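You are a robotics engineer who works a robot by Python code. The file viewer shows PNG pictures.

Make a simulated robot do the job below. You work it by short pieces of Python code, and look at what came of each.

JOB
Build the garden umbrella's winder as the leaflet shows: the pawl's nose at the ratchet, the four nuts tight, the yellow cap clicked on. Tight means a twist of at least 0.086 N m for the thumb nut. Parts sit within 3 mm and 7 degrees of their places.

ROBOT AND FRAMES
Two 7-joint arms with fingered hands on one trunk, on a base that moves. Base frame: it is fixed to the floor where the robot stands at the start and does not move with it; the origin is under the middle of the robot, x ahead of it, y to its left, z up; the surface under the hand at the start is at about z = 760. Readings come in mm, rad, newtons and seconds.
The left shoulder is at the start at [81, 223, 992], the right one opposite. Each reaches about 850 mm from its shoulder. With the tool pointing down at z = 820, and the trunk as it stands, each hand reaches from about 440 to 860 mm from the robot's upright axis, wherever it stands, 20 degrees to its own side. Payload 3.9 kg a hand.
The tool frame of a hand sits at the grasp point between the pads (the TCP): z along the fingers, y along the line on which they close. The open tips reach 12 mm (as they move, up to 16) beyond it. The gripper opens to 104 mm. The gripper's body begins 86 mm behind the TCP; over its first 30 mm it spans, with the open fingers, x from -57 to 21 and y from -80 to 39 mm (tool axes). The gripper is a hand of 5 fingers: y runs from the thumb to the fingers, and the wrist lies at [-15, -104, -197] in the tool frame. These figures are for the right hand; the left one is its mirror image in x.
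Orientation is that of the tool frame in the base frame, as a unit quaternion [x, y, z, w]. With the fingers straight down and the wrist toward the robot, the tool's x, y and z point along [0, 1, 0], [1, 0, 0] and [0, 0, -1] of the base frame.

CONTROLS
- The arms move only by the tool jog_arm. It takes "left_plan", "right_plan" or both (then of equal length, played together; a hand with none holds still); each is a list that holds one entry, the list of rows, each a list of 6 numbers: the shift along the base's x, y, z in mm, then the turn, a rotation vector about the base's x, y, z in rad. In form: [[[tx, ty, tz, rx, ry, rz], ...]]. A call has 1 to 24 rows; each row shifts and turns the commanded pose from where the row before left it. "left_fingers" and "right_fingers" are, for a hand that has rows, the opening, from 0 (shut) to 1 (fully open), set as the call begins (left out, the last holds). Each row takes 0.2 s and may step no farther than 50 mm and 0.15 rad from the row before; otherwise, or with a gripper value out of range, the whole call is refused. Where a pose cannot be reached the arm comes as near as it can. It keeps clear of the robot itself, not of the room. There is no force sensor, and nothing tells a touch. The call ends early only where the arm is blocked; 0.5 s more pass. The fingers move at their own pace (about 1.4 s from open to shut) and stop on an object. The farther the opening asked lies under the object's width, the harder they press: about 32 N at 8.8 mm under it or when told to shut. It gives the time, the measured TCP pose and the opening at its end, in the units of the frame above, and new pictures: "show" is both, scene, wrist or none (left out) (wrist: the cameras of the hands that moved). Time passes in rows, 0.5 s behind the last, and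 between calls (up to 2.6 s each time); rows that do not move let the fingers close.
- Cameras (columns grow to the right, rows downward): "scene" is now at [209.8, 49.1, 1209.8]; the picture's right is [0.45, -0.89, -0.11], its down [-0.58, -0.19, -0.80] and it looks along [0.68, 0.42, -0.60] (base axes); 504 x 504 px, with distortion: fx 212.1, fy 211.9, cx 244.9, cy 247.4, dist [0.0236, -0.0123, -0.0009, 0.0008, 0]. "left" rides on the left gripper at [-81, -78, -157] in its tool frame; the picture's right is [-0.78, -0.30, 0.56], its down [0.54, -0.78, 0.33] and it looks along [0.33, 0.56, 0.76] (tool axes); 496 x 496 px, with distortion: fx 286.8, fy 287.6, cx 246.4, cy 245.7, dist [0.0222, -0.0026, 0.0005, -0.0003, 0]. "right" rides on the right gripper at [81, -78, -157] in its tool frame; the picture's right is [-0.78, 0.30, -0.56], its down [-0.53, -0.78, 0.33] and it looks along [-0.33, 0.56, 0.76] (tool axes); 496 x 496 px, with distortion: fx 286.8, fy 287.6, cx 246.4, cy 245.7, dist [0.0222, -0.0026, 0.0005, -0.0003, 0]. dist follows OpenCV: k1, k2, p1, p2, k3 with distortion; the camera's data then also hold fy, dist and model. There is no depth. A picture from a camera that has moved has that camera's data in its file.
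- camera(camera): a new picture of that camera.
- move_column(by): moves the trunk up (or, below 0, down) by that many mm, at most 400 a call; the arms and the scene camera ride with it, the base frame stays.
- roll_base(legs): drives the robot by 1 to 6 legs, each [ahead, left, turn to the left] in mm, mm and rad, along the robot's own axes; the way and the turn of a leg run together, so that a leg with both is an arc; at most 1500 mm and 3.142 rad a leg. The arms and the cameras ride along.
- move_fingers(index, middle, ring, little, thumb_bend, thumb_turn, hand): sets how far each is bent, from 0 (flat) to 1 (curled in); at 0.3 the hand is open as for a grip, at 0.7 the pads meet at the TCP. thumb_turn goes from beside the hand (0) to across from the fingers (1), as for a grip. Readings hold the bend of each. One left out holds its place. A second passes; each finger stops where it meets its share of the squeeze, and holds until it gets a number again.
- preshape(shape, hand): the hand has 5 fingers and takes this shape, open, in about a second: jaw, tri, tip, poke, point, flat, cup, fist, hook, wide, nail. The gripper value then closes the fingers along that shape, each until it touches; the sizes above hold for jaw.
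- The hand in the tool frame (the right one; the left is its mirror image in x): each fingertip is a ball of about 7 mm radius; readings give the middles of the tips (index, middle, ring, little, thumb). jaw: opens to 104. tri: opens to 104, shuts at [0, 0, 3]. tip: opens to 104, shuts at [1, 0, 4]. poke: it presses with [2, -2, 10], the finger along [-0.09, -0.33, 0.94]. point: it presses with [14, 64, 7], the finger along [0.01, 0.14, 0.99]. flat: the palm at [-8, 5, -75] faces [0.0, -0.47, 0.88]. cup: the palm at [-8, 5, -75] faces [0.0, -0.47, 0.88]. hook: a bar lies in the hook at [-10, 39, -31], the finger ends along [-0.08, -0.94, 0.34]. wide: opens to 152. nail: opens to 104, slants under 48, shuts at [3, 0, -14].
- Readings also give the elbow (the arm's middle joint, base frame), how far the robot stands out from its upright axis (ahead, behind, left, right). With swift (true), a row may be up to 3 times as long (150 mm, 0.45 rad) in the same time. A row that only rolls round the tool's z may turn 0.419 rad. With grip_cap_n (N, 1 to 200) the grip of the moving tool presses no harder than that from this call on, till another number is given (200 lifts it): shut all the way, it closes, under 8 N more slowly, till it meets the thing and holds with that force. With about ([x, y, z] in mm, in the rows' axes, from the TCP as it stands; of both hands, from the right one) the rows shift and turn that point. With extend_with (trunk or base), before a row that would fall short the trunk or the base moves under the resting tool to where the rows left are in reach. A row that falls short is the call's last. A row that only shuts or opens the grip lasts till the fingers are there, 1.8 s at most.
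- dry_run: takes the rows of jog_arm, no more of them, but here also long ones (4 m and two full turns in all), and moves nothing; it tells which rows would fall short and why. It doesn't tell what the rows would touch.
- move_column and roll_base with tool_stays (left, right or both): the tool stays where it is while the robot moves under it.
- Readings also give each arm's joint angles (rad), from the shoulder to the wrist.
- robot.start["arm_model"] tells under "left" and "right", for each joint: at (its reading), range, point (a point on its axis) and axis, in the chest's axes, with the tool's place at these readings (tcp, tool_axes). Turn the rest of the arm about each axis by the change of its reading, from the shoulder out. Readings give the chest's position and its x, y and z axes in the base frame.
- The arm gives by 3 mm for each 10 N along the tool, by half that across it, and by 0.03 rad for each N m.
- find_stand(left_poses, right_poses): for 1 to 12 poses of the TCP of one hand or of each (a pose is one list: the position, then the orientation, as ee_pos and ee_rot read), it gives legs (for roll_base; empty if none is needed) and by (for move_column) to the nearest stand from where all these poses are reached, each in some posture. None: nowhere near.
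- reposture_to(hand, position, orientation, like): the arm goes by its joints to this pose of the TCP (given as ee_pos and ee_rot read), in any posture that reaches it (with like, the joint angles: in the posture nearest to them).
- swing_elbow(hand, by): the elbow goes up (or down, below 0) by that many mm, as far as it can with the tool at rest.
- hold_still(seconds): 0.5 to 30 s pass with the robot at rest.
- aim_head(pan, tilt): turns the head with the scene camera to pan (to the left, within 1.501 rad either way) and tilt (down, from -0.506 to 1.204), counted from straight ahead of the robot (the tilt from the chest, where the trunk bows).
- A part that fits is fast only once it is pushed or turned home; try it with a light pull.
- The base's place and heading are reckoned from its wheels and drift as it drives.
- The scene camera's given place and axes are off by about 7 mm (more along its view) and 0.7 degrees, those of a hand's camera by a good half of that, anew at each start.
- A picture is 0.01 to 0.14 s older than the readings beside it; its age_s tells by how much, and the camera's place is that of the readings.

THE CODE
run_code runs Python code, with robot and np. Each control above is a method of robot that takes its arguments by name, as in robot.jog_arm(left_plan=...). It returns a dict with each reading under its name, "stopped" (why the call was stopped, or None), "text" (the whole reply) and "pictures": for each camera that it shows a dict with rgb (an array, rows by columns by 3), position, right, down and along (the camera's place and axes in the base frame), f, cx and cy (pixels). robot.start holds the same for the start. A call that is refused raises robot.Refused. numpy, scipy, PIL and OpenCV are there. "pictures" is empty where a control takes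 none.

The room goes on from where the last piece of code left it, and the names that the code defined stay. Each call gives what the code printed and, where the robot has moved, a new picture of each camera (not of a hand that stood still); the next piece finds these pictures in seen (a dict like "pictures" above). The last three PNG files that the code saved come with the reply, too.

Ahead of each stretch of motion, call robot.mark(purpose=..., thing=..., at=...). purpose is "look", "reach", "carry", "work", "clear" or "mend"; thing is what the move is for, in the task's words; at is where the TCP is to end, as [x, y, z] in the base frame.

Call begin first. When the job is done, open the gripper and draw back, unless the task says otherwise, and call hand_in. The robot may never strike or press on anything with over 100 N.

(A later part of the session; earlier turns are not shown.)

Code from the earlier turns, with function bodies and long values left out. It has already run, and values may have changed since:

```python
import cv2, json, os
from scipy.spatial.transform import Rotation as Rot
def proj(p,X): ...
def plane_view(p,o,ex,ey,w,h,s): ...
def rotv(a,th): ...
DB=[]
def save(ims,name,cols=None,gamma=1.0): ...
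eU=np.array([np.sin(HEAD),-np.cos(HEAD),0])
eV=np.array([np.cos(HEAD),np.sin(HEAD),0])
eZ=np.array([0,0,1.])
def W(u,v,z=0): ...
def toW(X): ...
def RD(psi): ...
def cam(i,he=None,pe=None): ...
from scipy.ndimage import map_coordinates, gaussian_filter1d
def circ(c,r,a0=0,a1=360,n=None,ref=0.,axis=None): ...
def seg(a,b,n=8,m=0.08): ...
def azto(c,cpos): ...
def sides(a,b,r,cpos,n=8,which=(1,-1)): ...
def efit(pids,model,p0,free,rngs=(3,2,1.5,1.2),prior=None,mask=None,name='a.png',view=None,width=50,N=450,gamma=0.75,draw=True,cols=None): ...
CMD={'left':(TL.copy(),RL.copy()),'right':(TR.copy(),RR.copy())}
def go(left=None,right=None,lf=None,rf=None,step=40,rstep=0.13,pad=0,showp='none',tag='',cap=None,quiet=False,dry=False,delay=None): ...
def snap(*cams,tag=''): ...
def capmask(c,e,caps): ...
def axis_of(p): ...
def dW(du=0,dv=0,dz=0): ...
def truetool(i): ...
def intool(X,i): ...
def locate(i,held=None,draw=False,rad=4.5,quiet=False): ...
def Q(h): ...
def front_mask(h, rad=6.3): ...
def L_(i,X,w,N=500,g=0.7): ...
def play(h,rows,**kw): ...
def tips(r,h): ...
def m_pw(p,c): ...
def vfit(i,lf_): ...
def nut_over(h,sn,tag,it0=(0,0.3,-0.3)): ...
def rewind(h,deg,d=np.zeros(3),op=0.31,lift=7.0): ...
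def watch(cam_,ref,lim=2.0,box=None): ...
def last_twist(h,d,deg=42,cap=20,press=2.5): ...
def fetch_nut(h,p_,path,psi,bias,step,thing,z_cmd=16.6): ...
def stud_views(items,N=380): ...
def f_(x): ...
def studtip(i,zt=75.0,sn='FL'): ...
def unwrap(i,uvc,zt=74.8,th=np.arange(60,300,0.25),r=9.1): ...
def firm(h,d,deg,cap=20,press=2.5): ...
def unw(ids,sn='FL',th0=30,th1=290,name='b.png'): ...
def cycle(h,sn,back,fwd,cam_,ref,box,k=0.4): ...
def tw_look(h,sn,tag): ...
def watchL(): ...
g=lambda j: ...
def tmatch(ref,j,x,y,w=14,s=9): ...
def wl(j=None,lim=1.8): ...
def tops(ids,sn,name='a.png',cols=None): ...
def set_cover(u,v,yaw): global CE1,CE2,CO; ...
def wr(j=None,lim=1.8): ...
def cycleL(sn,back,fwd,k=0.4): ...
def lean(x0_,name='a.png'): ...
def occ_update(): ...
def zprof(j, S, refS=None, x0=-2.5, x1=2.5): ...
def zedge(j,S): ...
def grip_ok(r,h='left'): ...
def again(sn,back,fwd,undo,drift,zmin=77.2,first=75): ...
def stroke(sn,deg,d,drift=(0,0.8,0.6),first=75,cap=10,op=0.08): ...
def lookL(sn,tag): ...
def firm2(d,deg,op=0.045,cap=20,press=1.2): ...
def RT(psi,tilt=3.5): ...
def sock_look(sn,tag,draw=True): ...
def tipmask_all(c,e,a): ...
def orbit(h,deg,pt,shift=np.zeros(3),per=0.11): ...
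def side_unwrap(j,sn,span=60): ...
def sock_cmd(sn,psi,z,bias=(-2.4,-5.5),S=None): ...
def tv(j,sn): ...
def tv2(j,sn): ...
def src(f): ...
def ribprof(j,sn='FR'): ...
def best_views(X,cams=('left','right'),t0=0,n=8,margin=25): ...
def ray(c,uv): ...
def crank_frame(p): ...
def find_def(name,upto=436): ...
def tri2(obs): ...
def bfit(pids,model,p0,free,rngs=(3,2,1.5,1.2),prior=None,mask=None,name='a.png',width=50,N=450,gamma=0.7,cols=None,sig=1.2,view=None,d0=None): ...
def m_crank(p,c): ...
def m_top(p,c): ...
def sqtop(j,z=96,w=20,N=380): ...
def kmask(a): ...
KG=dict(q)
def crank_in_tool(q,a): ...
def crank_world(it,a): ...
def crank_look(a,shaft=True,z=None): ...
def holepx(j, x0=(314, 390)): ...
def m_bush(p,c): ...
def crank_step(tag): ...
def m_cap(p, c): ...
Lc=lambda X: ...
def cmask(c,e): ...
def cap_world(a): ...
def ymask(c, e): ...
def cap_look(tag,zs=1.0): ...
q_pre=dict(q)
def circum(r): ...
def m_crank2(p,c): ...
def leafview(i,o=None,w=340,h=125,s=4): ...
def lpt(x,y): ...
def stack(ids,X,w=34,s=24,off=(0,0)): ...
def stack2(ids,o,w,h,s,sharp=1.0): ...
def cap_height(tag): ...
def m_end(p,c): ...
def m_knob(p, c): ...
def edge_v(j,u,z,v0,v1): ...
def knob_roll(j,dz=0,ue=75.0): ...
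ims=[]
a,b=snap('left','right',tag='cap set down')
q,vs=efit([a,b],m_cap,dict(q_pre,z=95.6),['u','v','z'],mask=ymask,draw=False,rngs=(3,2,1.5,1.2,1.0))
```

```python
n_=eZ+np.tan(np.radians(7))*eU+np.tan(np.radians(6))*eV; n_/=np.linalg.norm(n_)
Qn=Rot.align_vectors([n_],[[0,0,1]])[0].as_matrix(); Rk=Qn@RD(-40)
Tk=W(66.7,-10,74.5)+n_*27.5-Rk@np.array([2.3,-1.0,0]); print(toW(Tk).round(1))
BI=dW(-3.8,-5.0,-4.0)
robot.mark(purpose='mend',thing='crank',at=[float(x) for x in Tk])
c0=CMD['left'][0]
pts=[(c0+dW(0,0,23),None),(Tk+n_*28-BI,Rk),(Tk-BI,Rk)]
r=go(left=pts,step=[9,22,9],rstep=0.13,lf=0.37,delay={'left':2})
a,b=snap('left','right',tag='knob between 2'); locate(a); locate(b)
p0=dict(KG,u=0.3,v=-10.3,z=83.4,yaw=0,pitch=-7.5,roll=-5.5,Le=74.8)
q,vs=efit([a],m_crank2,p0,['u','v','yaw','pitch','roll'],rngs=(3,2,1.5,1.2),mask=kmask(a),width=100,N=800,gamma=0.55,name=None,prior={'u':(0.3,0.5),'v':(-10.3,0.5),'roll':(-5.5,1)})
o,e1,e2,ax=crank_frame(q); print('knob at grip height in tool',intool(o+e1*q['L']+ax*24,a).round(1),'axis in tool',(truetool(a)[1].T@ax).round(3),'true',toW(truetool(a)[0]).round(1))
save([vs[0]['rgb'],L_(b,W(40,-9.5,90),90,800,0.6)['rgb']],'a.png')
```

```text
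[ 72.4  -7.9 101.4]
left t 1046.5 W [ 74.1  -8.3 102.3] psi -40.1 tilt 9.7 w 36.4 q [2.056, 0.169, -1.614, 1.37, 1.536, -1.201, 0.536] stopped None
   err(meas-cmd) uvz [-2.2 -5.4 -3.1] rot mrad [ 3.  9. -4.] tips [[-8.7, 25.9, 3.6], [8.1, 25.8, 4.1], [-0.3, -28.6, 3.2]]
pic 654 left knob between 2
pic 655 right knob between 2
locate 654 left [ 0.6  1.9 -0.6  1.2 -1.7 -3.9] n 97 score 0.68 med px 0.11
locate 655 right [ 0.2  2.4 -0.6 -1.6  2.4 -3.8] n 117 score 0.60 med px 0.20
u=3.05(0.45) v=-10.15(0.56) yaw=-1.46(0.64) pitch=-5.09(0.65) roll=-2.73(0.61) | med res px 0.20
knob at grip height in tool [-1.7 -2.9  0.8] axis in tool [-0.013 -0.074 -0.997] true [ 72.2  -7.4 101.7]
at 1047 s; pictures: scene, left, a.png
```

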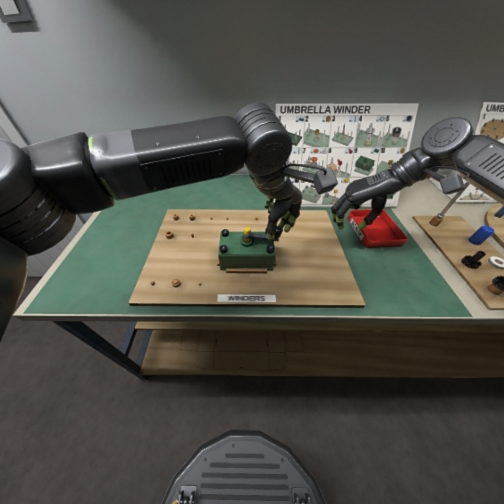

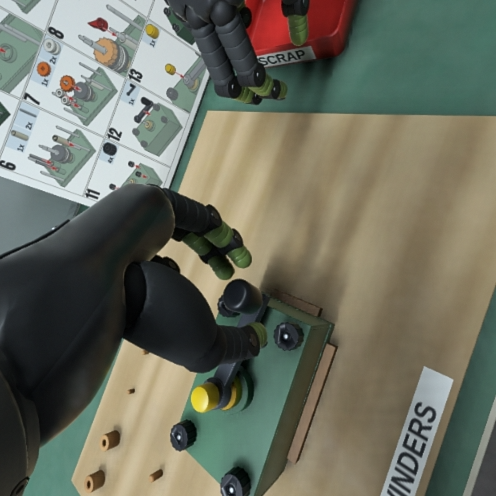

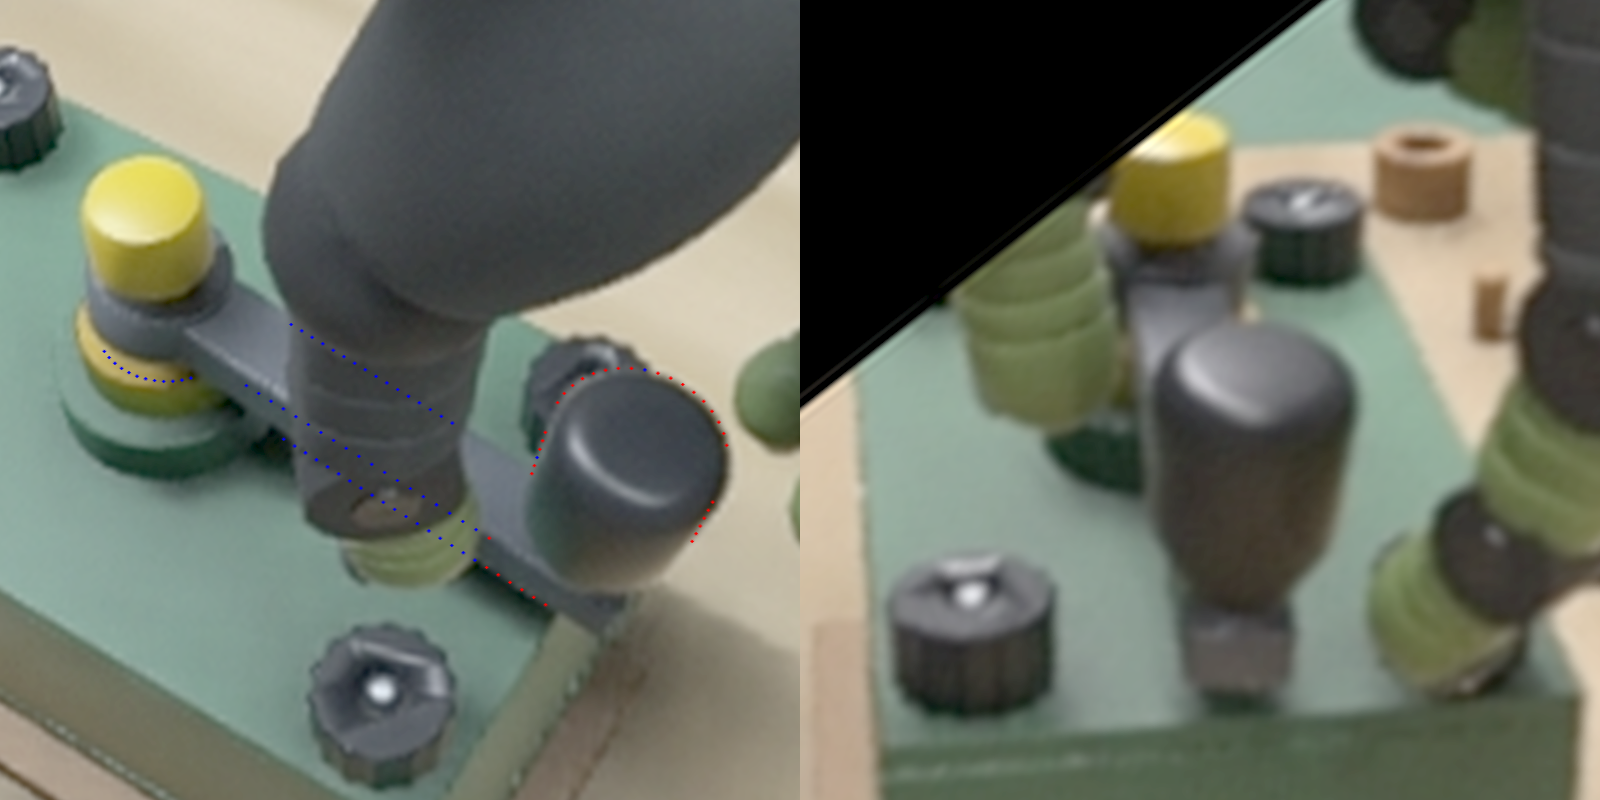

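```python
knob_roll(b)
def m_k(p,c):
    o=W(p['u'],p['v'],p['z']); ax=axis_of(p); cp_=c['position']; ak=azto(o,cp_); d=cp_-o; el=np.arcsin(d@ax/np.linalg.norm(d)); rf=3.5
    return [circ(o+ax*(12.2-rf+rf*np.cos(el)*0.8),10.1-rf+rf*min(1,np.sin(el)+0.1),105,255,ref=ak,n=18,axis=ax)]+sides(o-ax*4,o+ax*7,10.1,cp_,8,which=(1,-1) if c['cam']=='left' else (1,))
q,vs=efit([a,b],m_k,dict(u=70.5,v=-7.5,z=98.5,tu=7,tv=6),['u','v','z'],rngs=(3,2,1.5,1.2),width=50,N=600,gamma=0.55)
print('knob in tool',intool(W(q['u'],q['v'],q['z']),a).round(1)); KP=dict(q)
```

```text
655 t 1046.5 end v -9.84 w 12.2 knob v -7.56 roll -5.5
u=70.41(0.09) v=-8.37(0.08) z=98.23(0.12) | med res px 0.16
knob in tool [ 0.7 -1.3  3.8]
at 1047 s; pictures: a.png
```

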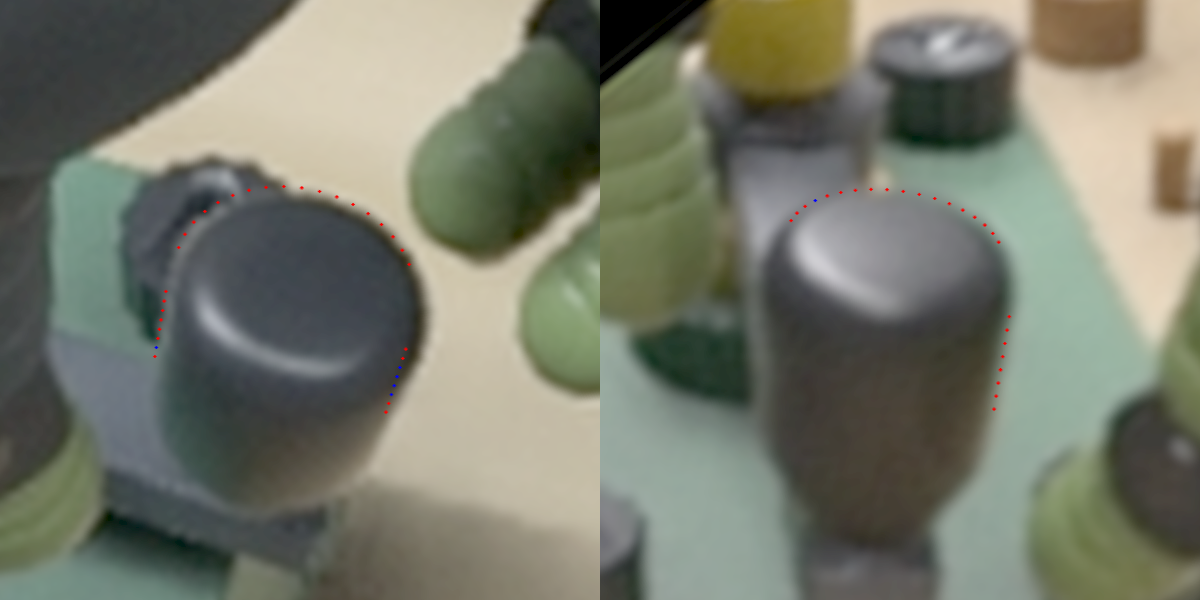

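```python
r=play('left',[[0]*6]*6,left_fingers=0.0,grip_cap_n=5); print(r['left_gripper_width'])
a,b=snap('left','right',tag='knob gripped 2'); locate(a); locate(b); wr(b,lim=3)
def end_z(j,u=74.5,z=74.0,v=-10):
    c=cam(j); im=c['rgb'].astype(float); g=im[...,1]-im[...,0]; zz=np.linspace(z+4,z-5,121); pr=0
    for dv in (-3,-1.5,0,1.5,3):
        uv=proj(c,np.array([W(u,v+dv,x) for x in zz])); pr=pr+map_coordinates(g,[uv[:,1],uv[:,0]],order=3)/5
    lo,hi=pr[:20].mean(),pr[-20:].mean(); k=np.where(np.diff(np.sign(pr-(lo+hi)/2)))[0]; return round(float(zz[k[0]]),2)
print([(j,end_z(j)) for j in (626,636,647,655,b)],end_z(623,75.5,80.5))
save([L_(a,W(40,-9.5,90),110,800,0.6)['rgb'],L_(b,W(40,-9.5,90),90,800,0.6)['rgb']],'a.png')
```

```text
left t 1048.5 psi -39.9 err [-2.4 -5.4 -2.9] rot [ 3.  9. -4.] tips [[-9.3, 13.4, 4.0], [8.8, 12.2, 4.0], [0.0, -15.8, 2.4]] None
12.4
pic 656 left knob gripped 2
pic 657 right knob gripped 2
locate 656 left [ 0.8  2.1 -0.4 -0.4 -1.5 -3.4] n 112 score 0.70 med px 0.11
locate 657 right [ 0.2  2.5 -0.7 -1.1  2.8 -4. ] n 111 score 0.52 med px 0.21
  winder px [-0.5   0.25] [-1.    0.25] [-0.75  1.  ] ref [-0.25  0.75]
[(626, 72.97), (636, 72.75), (647, 73.12), (655, 72.75), (657, 71.92)] 79.92
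at 1049 s; pictures: scene, left, a.png
```

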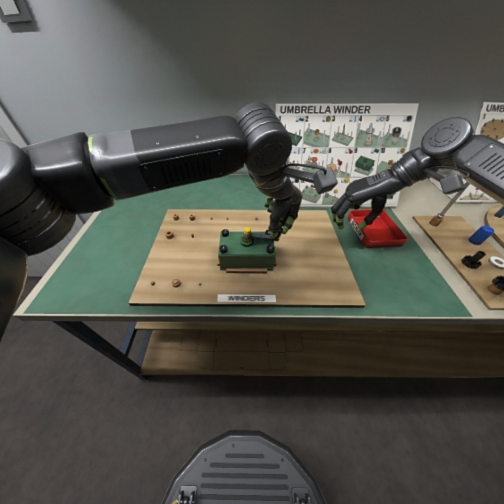

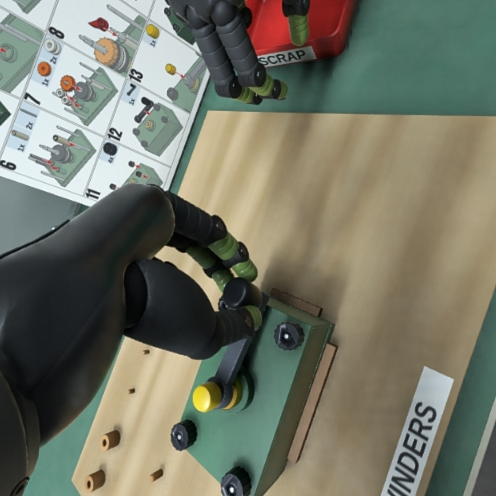

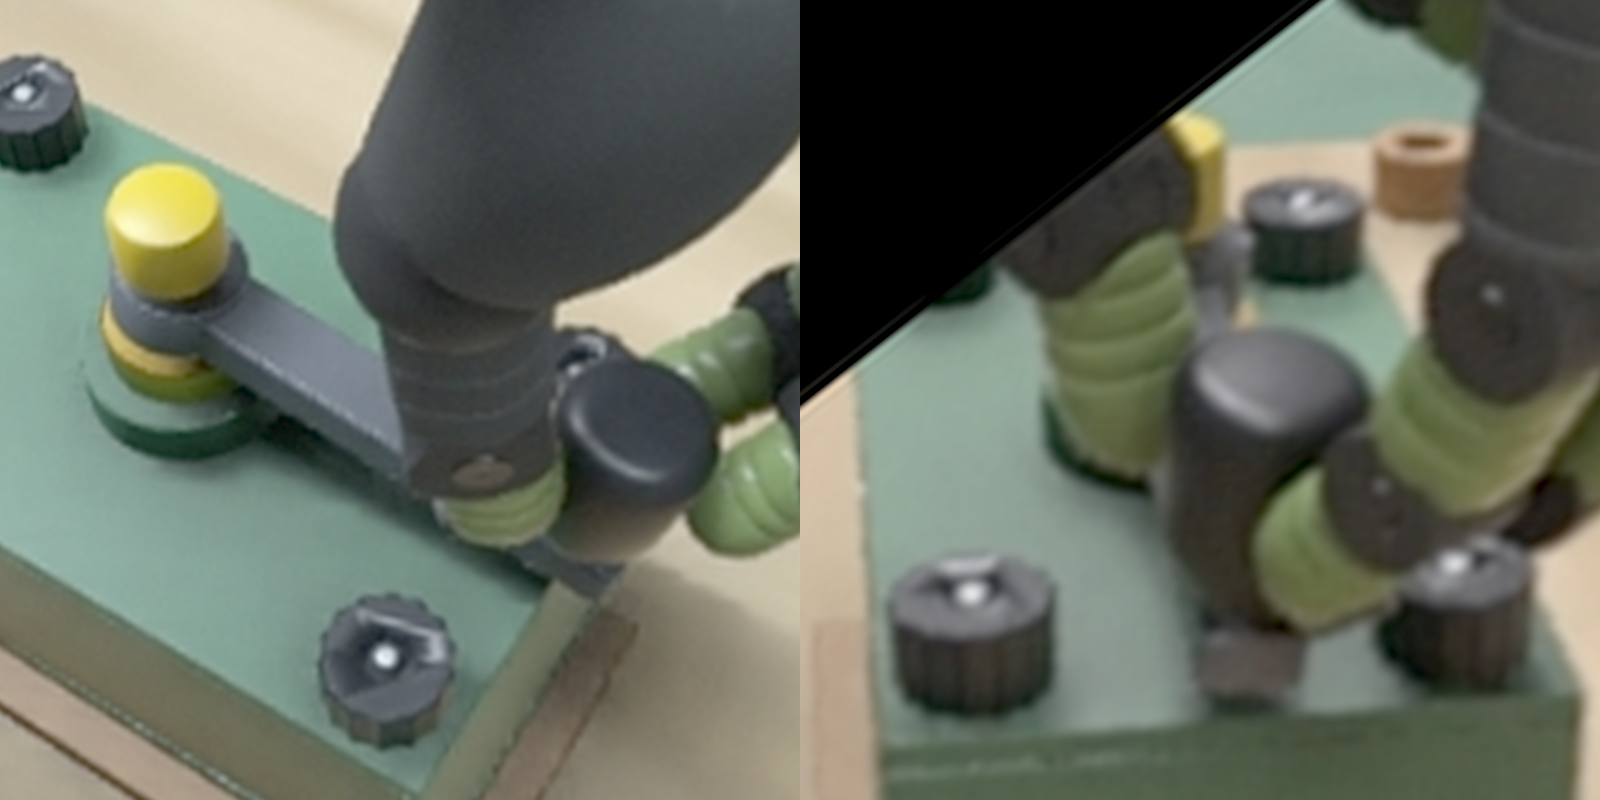

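```python
q,vs=efit([a,b],m_k,dict(KP,u=70.9,v=-7.1,z=97.8),['u','v','z'],rngs=(2,1.5,1.2),draw=False,mask=lambda c,e: front_mask('left')(c,e) if c['cam']=='left' else capmask(c,e,[(tips(c['read'],'left')[0],tips(c['read'],'left')[0]+dW(12,12,14),8)]))
Pk=W(q['u'],q['v'],q['z']); print(intool(Pk,a).round(1))
n2=eZ+np.tan(np.radians(8.0))*eU+np.tan(np.radians(5.5))*eV; n2/=np.linalg.norm(n2)
dR=rotv(eZ,np.radians(1.5))@Rot.align_vectors([[0,0,1]],[n2])[0].as_matrix()
Pt=W(67.1,-6.5,106.0); Tt,Rt_=truetool(a); Tn=Pt+dR@(Tt-Pk)+(CMD['left'][0]-Tt); print(toW(Tn)-toW(CMD['left'][0]))
r=go(left=[(Tn,dR@CMD['left'][1])],step=2.2,rstep=0.04)
a,b=snap('left','right',tag='crank levelled'); locate(a); locate(b); wr(b,lim=3)
print(end_z(b,75.2,81.5,-6.5))
save([L_(a,W(40,-9.5,90),110,800,0.6)['rgb'],L_(b,W(40,-9.5,90),90,800,0.6)['rgb']],'a.png')
```

```text
u=70.88(0.15) v=-6.96(0.15) z=97.67(0.14) | med res px 0.17
[0.8 0.3 4.5]
[-4.3947945   0.03736907  8.37703508]
left t 1049.9 W [ 68.2  -9.1 109.8] psi -38.7 tilt 1.3 w 12.5 q [2.042, 0.286, -1.6, 1.545, 1.408, -1.072, 0.682] stopped None
   err(meas-cmd) uvz [-3.6 -6.3 -4. ] rot mrad [ 1.  9. -2.] tips [[-9.3, 13.4, 4.0], [8.8, 12.2, 4.0], [0.0, -15.8, 2.4]]
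pic 658 left crank levelled
pic 659 right crank levelled
locate 658 left [ 2.   1.9 -0.4 -0.5 -0.3 -1.7] n 106 score 0.66 med px 0.12
locate 659 right [ 0.3  2.8 -0.6 -2.5  3.2 -3.5] n 106 score 0.56 med px 0.20
  winder px [-0.5  0. ] [-1.  0.] [-0.25  0.5 ] ref [-0.25  1.  ]
82.2
at 1050 s; pictures: scene, left, a.png
```

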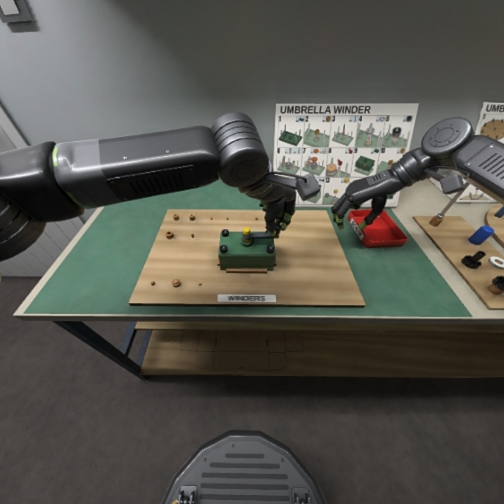

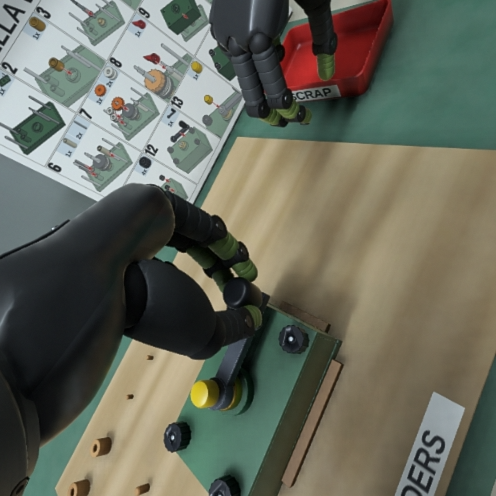

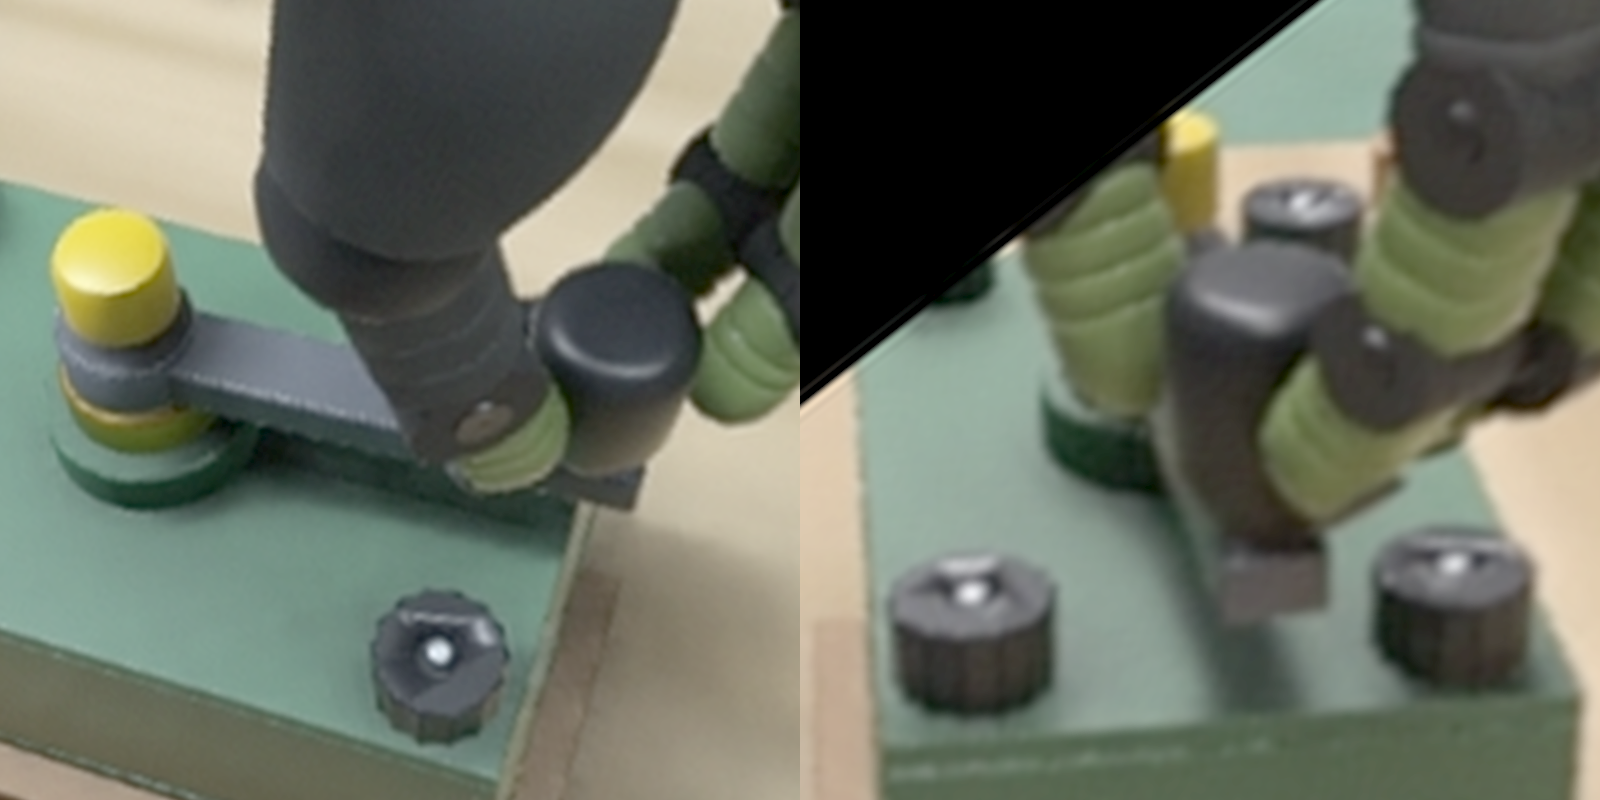

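```python
def m_crank3(p,c):
    o,e1,e2,ax=crank_frame(p); cp_=c['position']; L=[]; Le=p['Le']; k=o+e1*p['L']; ak=azto(k,cp_); d=cp_-k; el=np.arcsin(d@ax/np.linalg.norm(d)); rf=3.5; hw=p['w']/2
    if c['cam']=='left':
        x1=p.get('x1',38); sg=-1 if (cp_-W(30,-9.5,85))@eV<0 else 1
        L+=[seg(o+e1*16+sg*e2*hw+ax*p['za0'],o+e1*x1+sg*e2*hw+ax*p['za0'],12),seg(o+e1*12+sg*e2*hw+ax*(p['za1']-0.3),o+e1*x1+sg*e2*hw+ax*(p['za1']-0.3),12),seg(o+e1*12-sg*e2*hw+ax*p['za1'],o+e1*(x1-8)-sg*e2*hw+ax*p['za1'],10)]
        L+=[circ(o+0.2*ax,p['rh']-0.1,-60,25,ref=azto(o,cp_),n=12,axis=ax)]
        L+=[seg(o+e1*(Le-9)+sg*e2*hw+ax*p['za0'],o+e1*(Le-1)+sg*e2*hw+ax*p['za0'],6)]
        L+=[circ(k+ax*(p['zk']-rf+rf*np.cos(el)*0.8),p['rk']-rf+rf*min(1,np.sin(el)+0.1),115,245,ref=ak,n=16,axis=ax)]
    else:
        L+=[circ(k+ax*(p['zk']-rf+rf*np.cos(el)*0.8),p['rk']-rf+rf*min(1,np.sin(el)+0.1),140,230,ref=ak,n=10,axis=ax)]
        L+=[seg(o+e1*Le-e2*hw+ax*p['za0'],o+e1*Le+e2*hw+ax*p['za0'],7,0.15)]+[seg(o+e1*Le+s_*e2*hw+ax*1.5,o+e1*Le+s_*e2*hw+ax*6,4) for s_ in (1,-1)]
    return L
p0=dict(KG,u=0.3,v=-9.8,z=82.5,yaw=2.7,pitch=0,roll=0,Le=74.5,za0=0.3)
q,vs=efit([a,b],m_crank3,p0,['u','v','z','yaw','pitch','roll'],rngs=(2,1.5,1.2),width=95,N=800,gamma=0.55,name='a.png',prior={'u':(0.3,0.6),'v':(-9.8,0.6)})
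KL=dict(q); aL,bL=a,b
print('end v',edge_v(b,75.2,86,-6.5,-17),edge_v(b,75.2,85,-6.5,4))
```

```text
u=-0.31(0.13) v=-11.14(0.19) z=83.99(0.30) yaw=4.00(0.17) pitch=-2.17(0.27) roll=0.83(0.32) | med res px 0.10
end v -11.815625 -0.6593749999999998
at 1050 s; pictures: a.png
```

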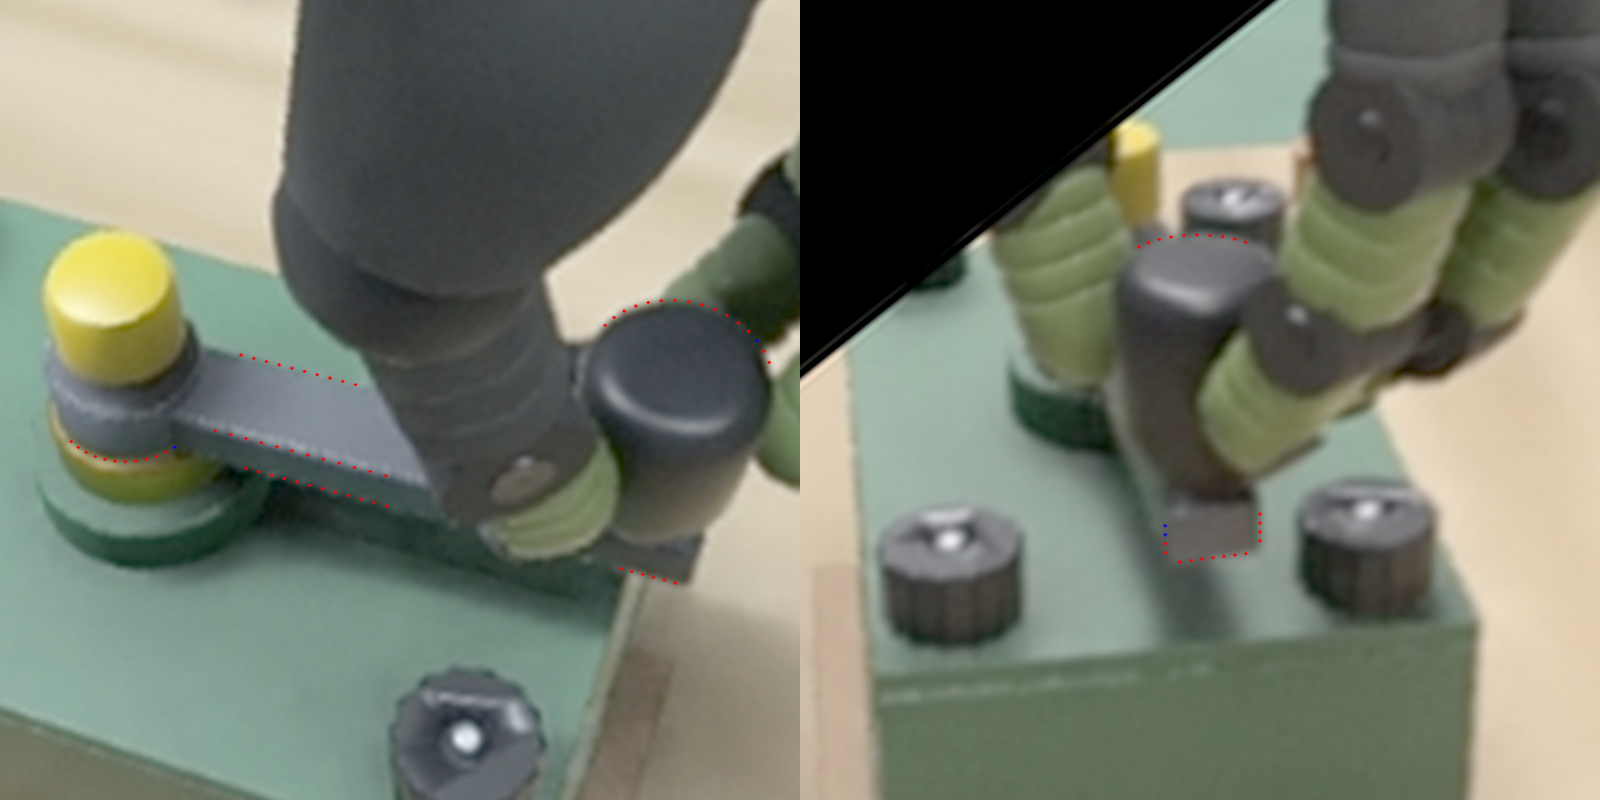

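```python
dR=rotv(eV,np.radians(3.0)); PV=W(11,-10,82); Tt,_=truetool(a); Tn=PV+dR@(Tt-PV)+(CMD['left'][0]-Tt)+dW(0.3,0.6,-0.7); print(toW(Tn)-toW(CMD['left'][0]))
r=go(left=[(Tn,dR@CMD['left'][1])],step=1.6,rstep=0.03)
a,b=snap('left','right',tag='crank let down'); locate(a); locate(b); wr(b,lim=3)
q,vs=efit([a,b],m_crank3,dict(KL,z=83.3,pitch=-5),['u','v','z','yaw','pitch','roll'],rngs=(2,1.5,1.2),width=95,N=800,gamma=0.55,name='a.png',prior={'u':(0.3,0.6),'v':(-9.8,0.6)})
print(end_z(b,75.0,77.5,-6))
```

```text
[ 1.65662728  0.6        -3.64912876]
left t 1051.0 W [ 69.   -8.1 107.1] psi -38.5 tilt 2.4 w 12.5 q [2.054, 0.25, -1.614, 1.515, 1.41, -1.11, 0.67] stopped None
   err(meas-cmd) uvz [-4.4 -5.9 -3.1] rot mrad [4. 6. 1.] tips [[-9.3, 13.4, 4.0], [8.8, 12.2, 4.0], [0.0, -15.8, 2.4]]
pic 660 left crank let down
pic 661 right crank let down
locate 660 left [ 1.2  0.6  0.1 -0.  -0.5 -4.1] n 107 score 0.66 med px 0.13
locate 661 right [ 0.3  2.9 -0.8 -2.1  3.1 -3.8] n 107 score 0.54 med px 0.19
  winder px [-0.5   0.25] [-1.    0.25] [-0.25  0.75] ref [-0.25  0.75]
u=0.29(0.15) v=-11.03(0.26) z=84.86(0.41) yaw=4.34(0.23) pitch=-5.35(0.36) roll=0.78(0.29) | med res px 0.08
78.35
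at 1051 s; pictures: scene, left, a.png
```

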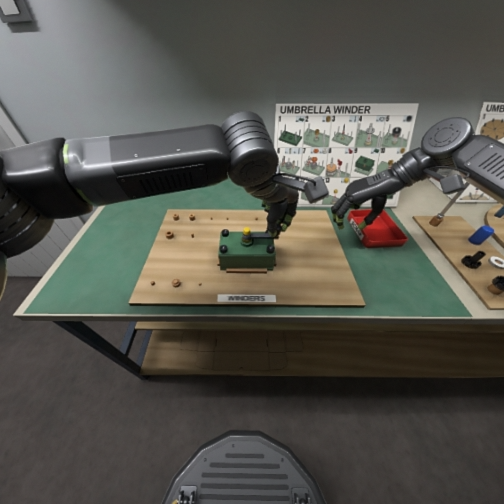

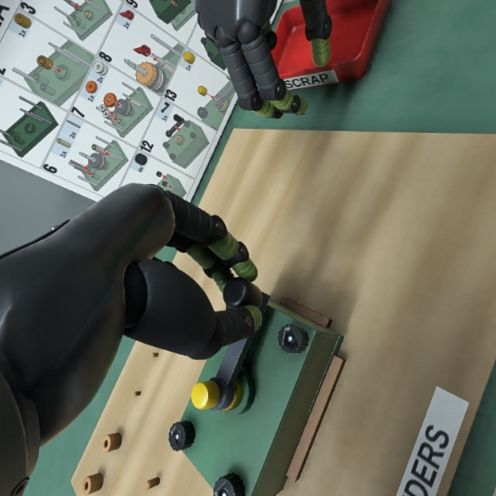

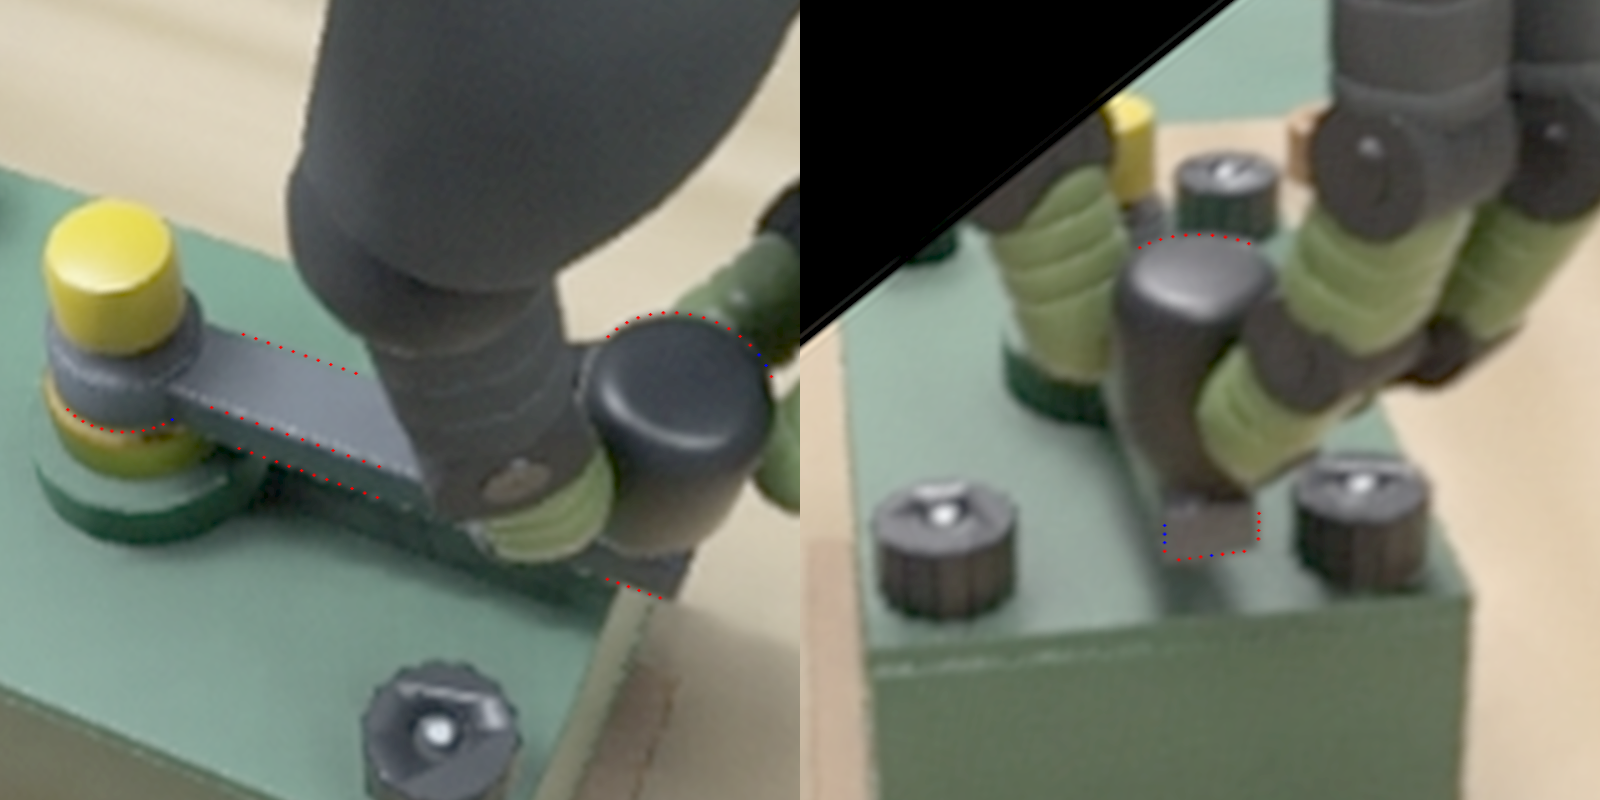

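```python
robot.mark(purpose='clear',thing='crank',at=[float(x) for x in W(70,-8,142)])
r=play('left',[[0]*6]*3+[list(dW(0.3,0,8))+[0,0,0],list(dW(0.5,0,13))+[0,0,0],list(dW(0.5,0,14))+[0,0,0]],left_fingers=0.4)
a,b=snap('left','right',tag='crank released 2'); locate(a); locate(b); wr(b,lim=3)
ez=end_z(b,74.7,75.5,-6.5); print('end z',ez)
q,vs=efit([a,b],m_crank3,dict(KL,z=84.5,pitch=-np.degrees((84.5-ez+0.7)/74.5),yaw=3.8,x1=45),['u','v','z','yaw','pitch','roll'],rngs=(2.5,2,1.5,1.2),width=95,N=800,gamma=0.55,name='a.png',prior={'u':(0.3,0.6),'v':(-9.8,0.6)},mask=lambda c,e: kmask(a)(c,e) if c['cam']=='left' else np.ones(len(e)))
def knob_roll2(j,v0,dz=0,ue=75.0):
    l=edge_v(j,ue,77.5+dz,v0,v0-10.7); r_=edge_v(j,ue,77.5+dz,v0,v0+10.8); kr=edge_v(j,70.3,101+dz,v0+5,v0+15.5)
    ve=(l+r_)/2; w=r_-l; vk=kr-10.1-(w-11.6)/2
    print(j,'t',DB[j]['read']['t'],'end v %.2f w %.1f knob v %.2f roll %.1f'%(ve,w,vk,-np.degrees(np.arctan2(vk-ve,23.5))))
knob_roll2(b,q['v']+74.5*np.sin(np.radians(q['yaw'])),ez-72.8)
```

```text
left t 1053.8 psi -38.6 err [-4.3 -6.3 -4.2] rot [ 1. 11.  1.] tips [[-9.2, 27.3, 4.2], [7.1, 28.0, 5.5], [0.1, -29.3, 3.4]] None
pic 662 left crank released 2
pic 663 right crank released 2
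locate 662 left [ 1.5  0.5  1.3  1.  -1.8 -4.3] n 113 score 0.67 med px 0.10
locate 663 right [ 0.1  2.6 -0.7 -1.8  2.8 -2.9] n 132 score 0.63 med px 0.17
  winder px [-0.5   0.25] [-0.75  0.5 ] [-0.25  0.5 ] ref [-0.25  0.75]
end z 73.72
u=0.34(0.21) v=-9.88(0.29) z=84.20(0.62) yaw=1.03(0.25) pitch=-8.56(0.47) roll=-1.08(0.51) | med res px 0.09
663 t 1053.8 end v -8.85 w 12.2 knob v -7.98 roll -2.1
at 1054 s; pictures: scene, left, a.png
```

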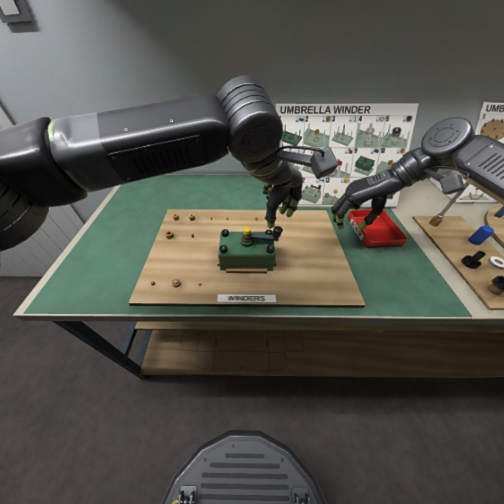

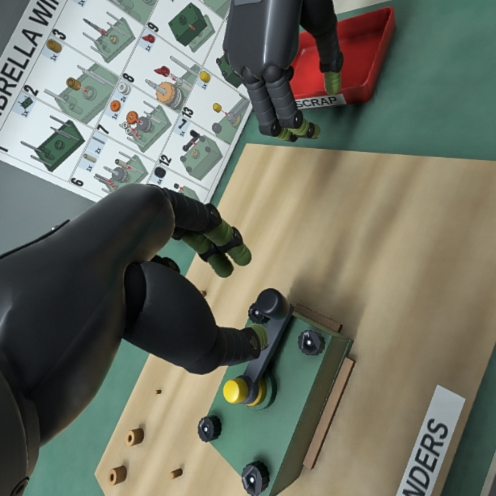

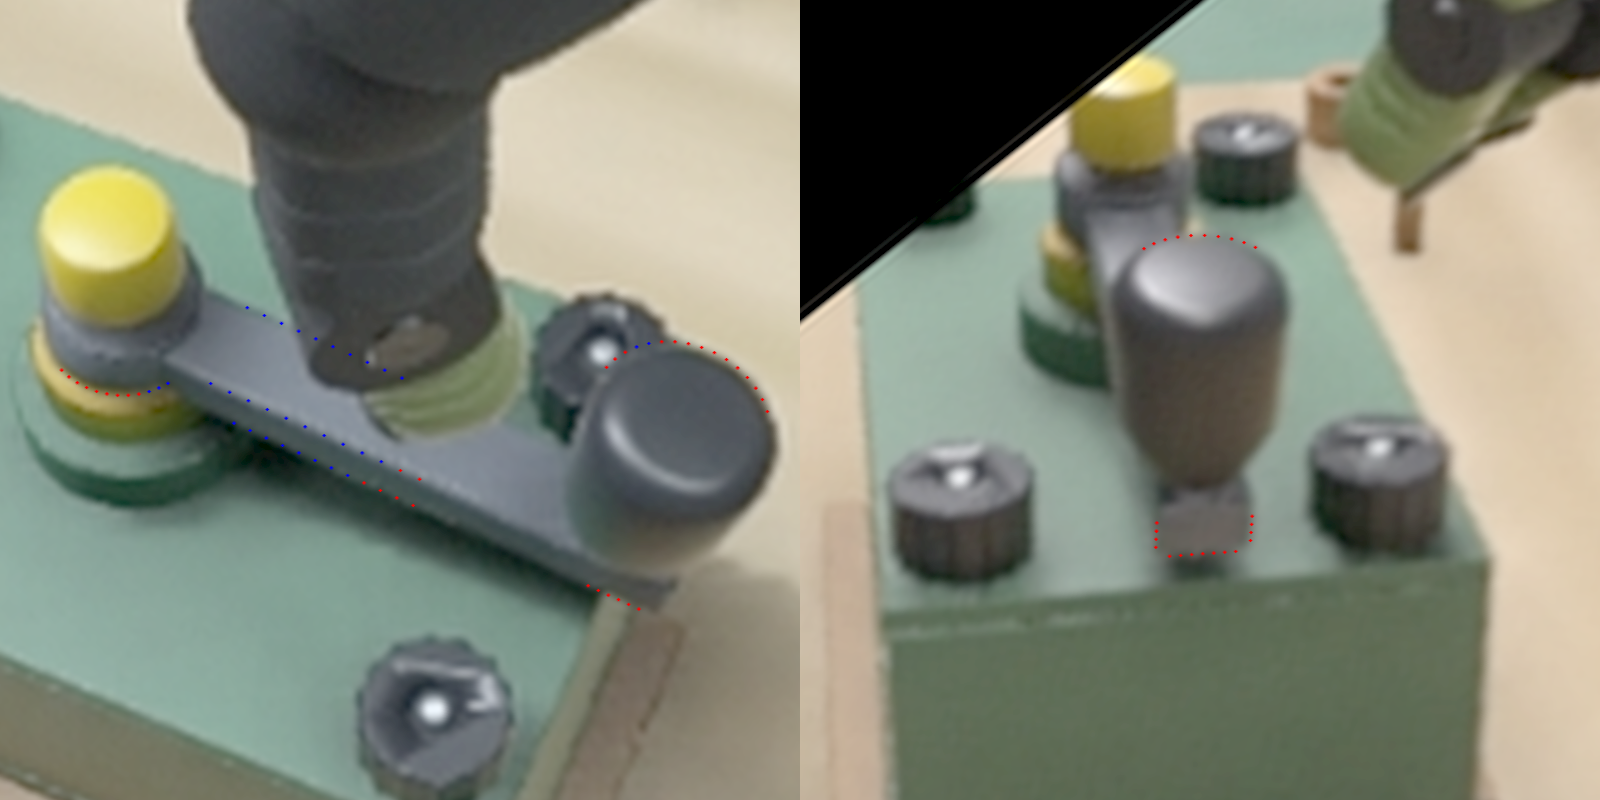

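```python
def m_lines(p,c):
    o,e1,e2,ax=crank_frame(p); hw=5.8; sg=-1
    return [seg(o+e1*p['xa']+sg*e2*hw+ax*p['z0'],o+e1*73+sg*e2*hw+ax*p['z0'],50,0.0),seg(o+e1*13+sg*e2*hw+ax*p['z1'],o+e1*p['xb']+sg*e2*hw+ax*p['z1'],40,0.0)]+([seg(o+e1*13-sg*e2*hw+ax*p['z2'],o+e1*p['xc']-sg*e2*hw+ax*p['z2'],30,0.0)] if p['xc'] else [])
def hub_v(j):
    c=cam(j); out=[]
    for z in (89.5,):
        l=edge_v(j,1.2,z,-15,-25)
    return l
vs=[]
for ja,jb,xc in ((629,630,45),(637,638,45),(646,647,45),(662,663,0)):
    locate(ja,quiet=True)
    v0=-8.85 if jb==663 else -10.2; dz=1 if jb==663 else 0
    ve=(edge_v(jb,75,77.5+dz,v0,v0-10.7)+edge_v(jb,75,77.5+dz,v0,v0+10.8))/2
    qc,_=efit([jb],m_cap,dict(q_pre,u=0.6,v=-9.7,z=95.5),['v','z'],mask=ymask,draw=False,rngs=(2,1.5,1.2)) if jb!=630 else (dict(v=-9.4),0)
    hv=hub_v(jb)+10.2
    yaw=np.degrees(np.arctan2(ve-hv,74)); print(ja,'end v %.2f cap v %.2f hub v %.2f yaw %.2f'%(ve,qc['v'],hv,yaw))
    q,v=efit([ja],m_lines,dict(u=0.3,v=hv,z=84,yaw=yaw,pitch=-8,roll=-1.5,z0=0.3,z1=7.4,z2=7.6,xa=22,xb=56,xc=xc),['pitch','z0','z1']+(['z2'] if xc else []),rngs=(2,1.5,1.2,1.0),width=75,N=900,name=None,gamma=0.55); vs+=v
save(vs,'a.png',2)
```

```text
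629 end v -10.04 cap v -9.40 hub v -8.68 yaw -1.05
pitch=-7.02(0.27) z0=-1.79(0.22) z1=5.38(0.16) z2=5.45(0.24) | med res px 0.07
v=-8.98(0.11) z=95.26(0.07) | med res px 0.11
637 end v -10.30 cap v -8.98 hub v -8.43 yaw -1.46
pitch=-7.17(0.26) z0=-1.75(0.20) z1=6.15(0.16) z2=6.00(0.18) | med res px 0.07
v=-9.08(0.09) z=95.51(0.07) | med res px 0.09
646 end v -10.44 cap v -9.08 hub v -8.36 yaw -1.61
pitch=-6.96(0.25) z0=-1.90(0.19) z1=5.89(0.16) z2=5.85(0.27) | med res px 0.10
v=-9.02(0.09) z=95.65(0.06) | med res px 0.10
662 end v -8.82 cap v -9.02 hub v -8.74 yaw -0.07
pitch=-6.07(0.28) z0=-1.89(0.24) z1=5.17(0.16) | med res px 0.09
at 1054 s; pictures: a.png
```

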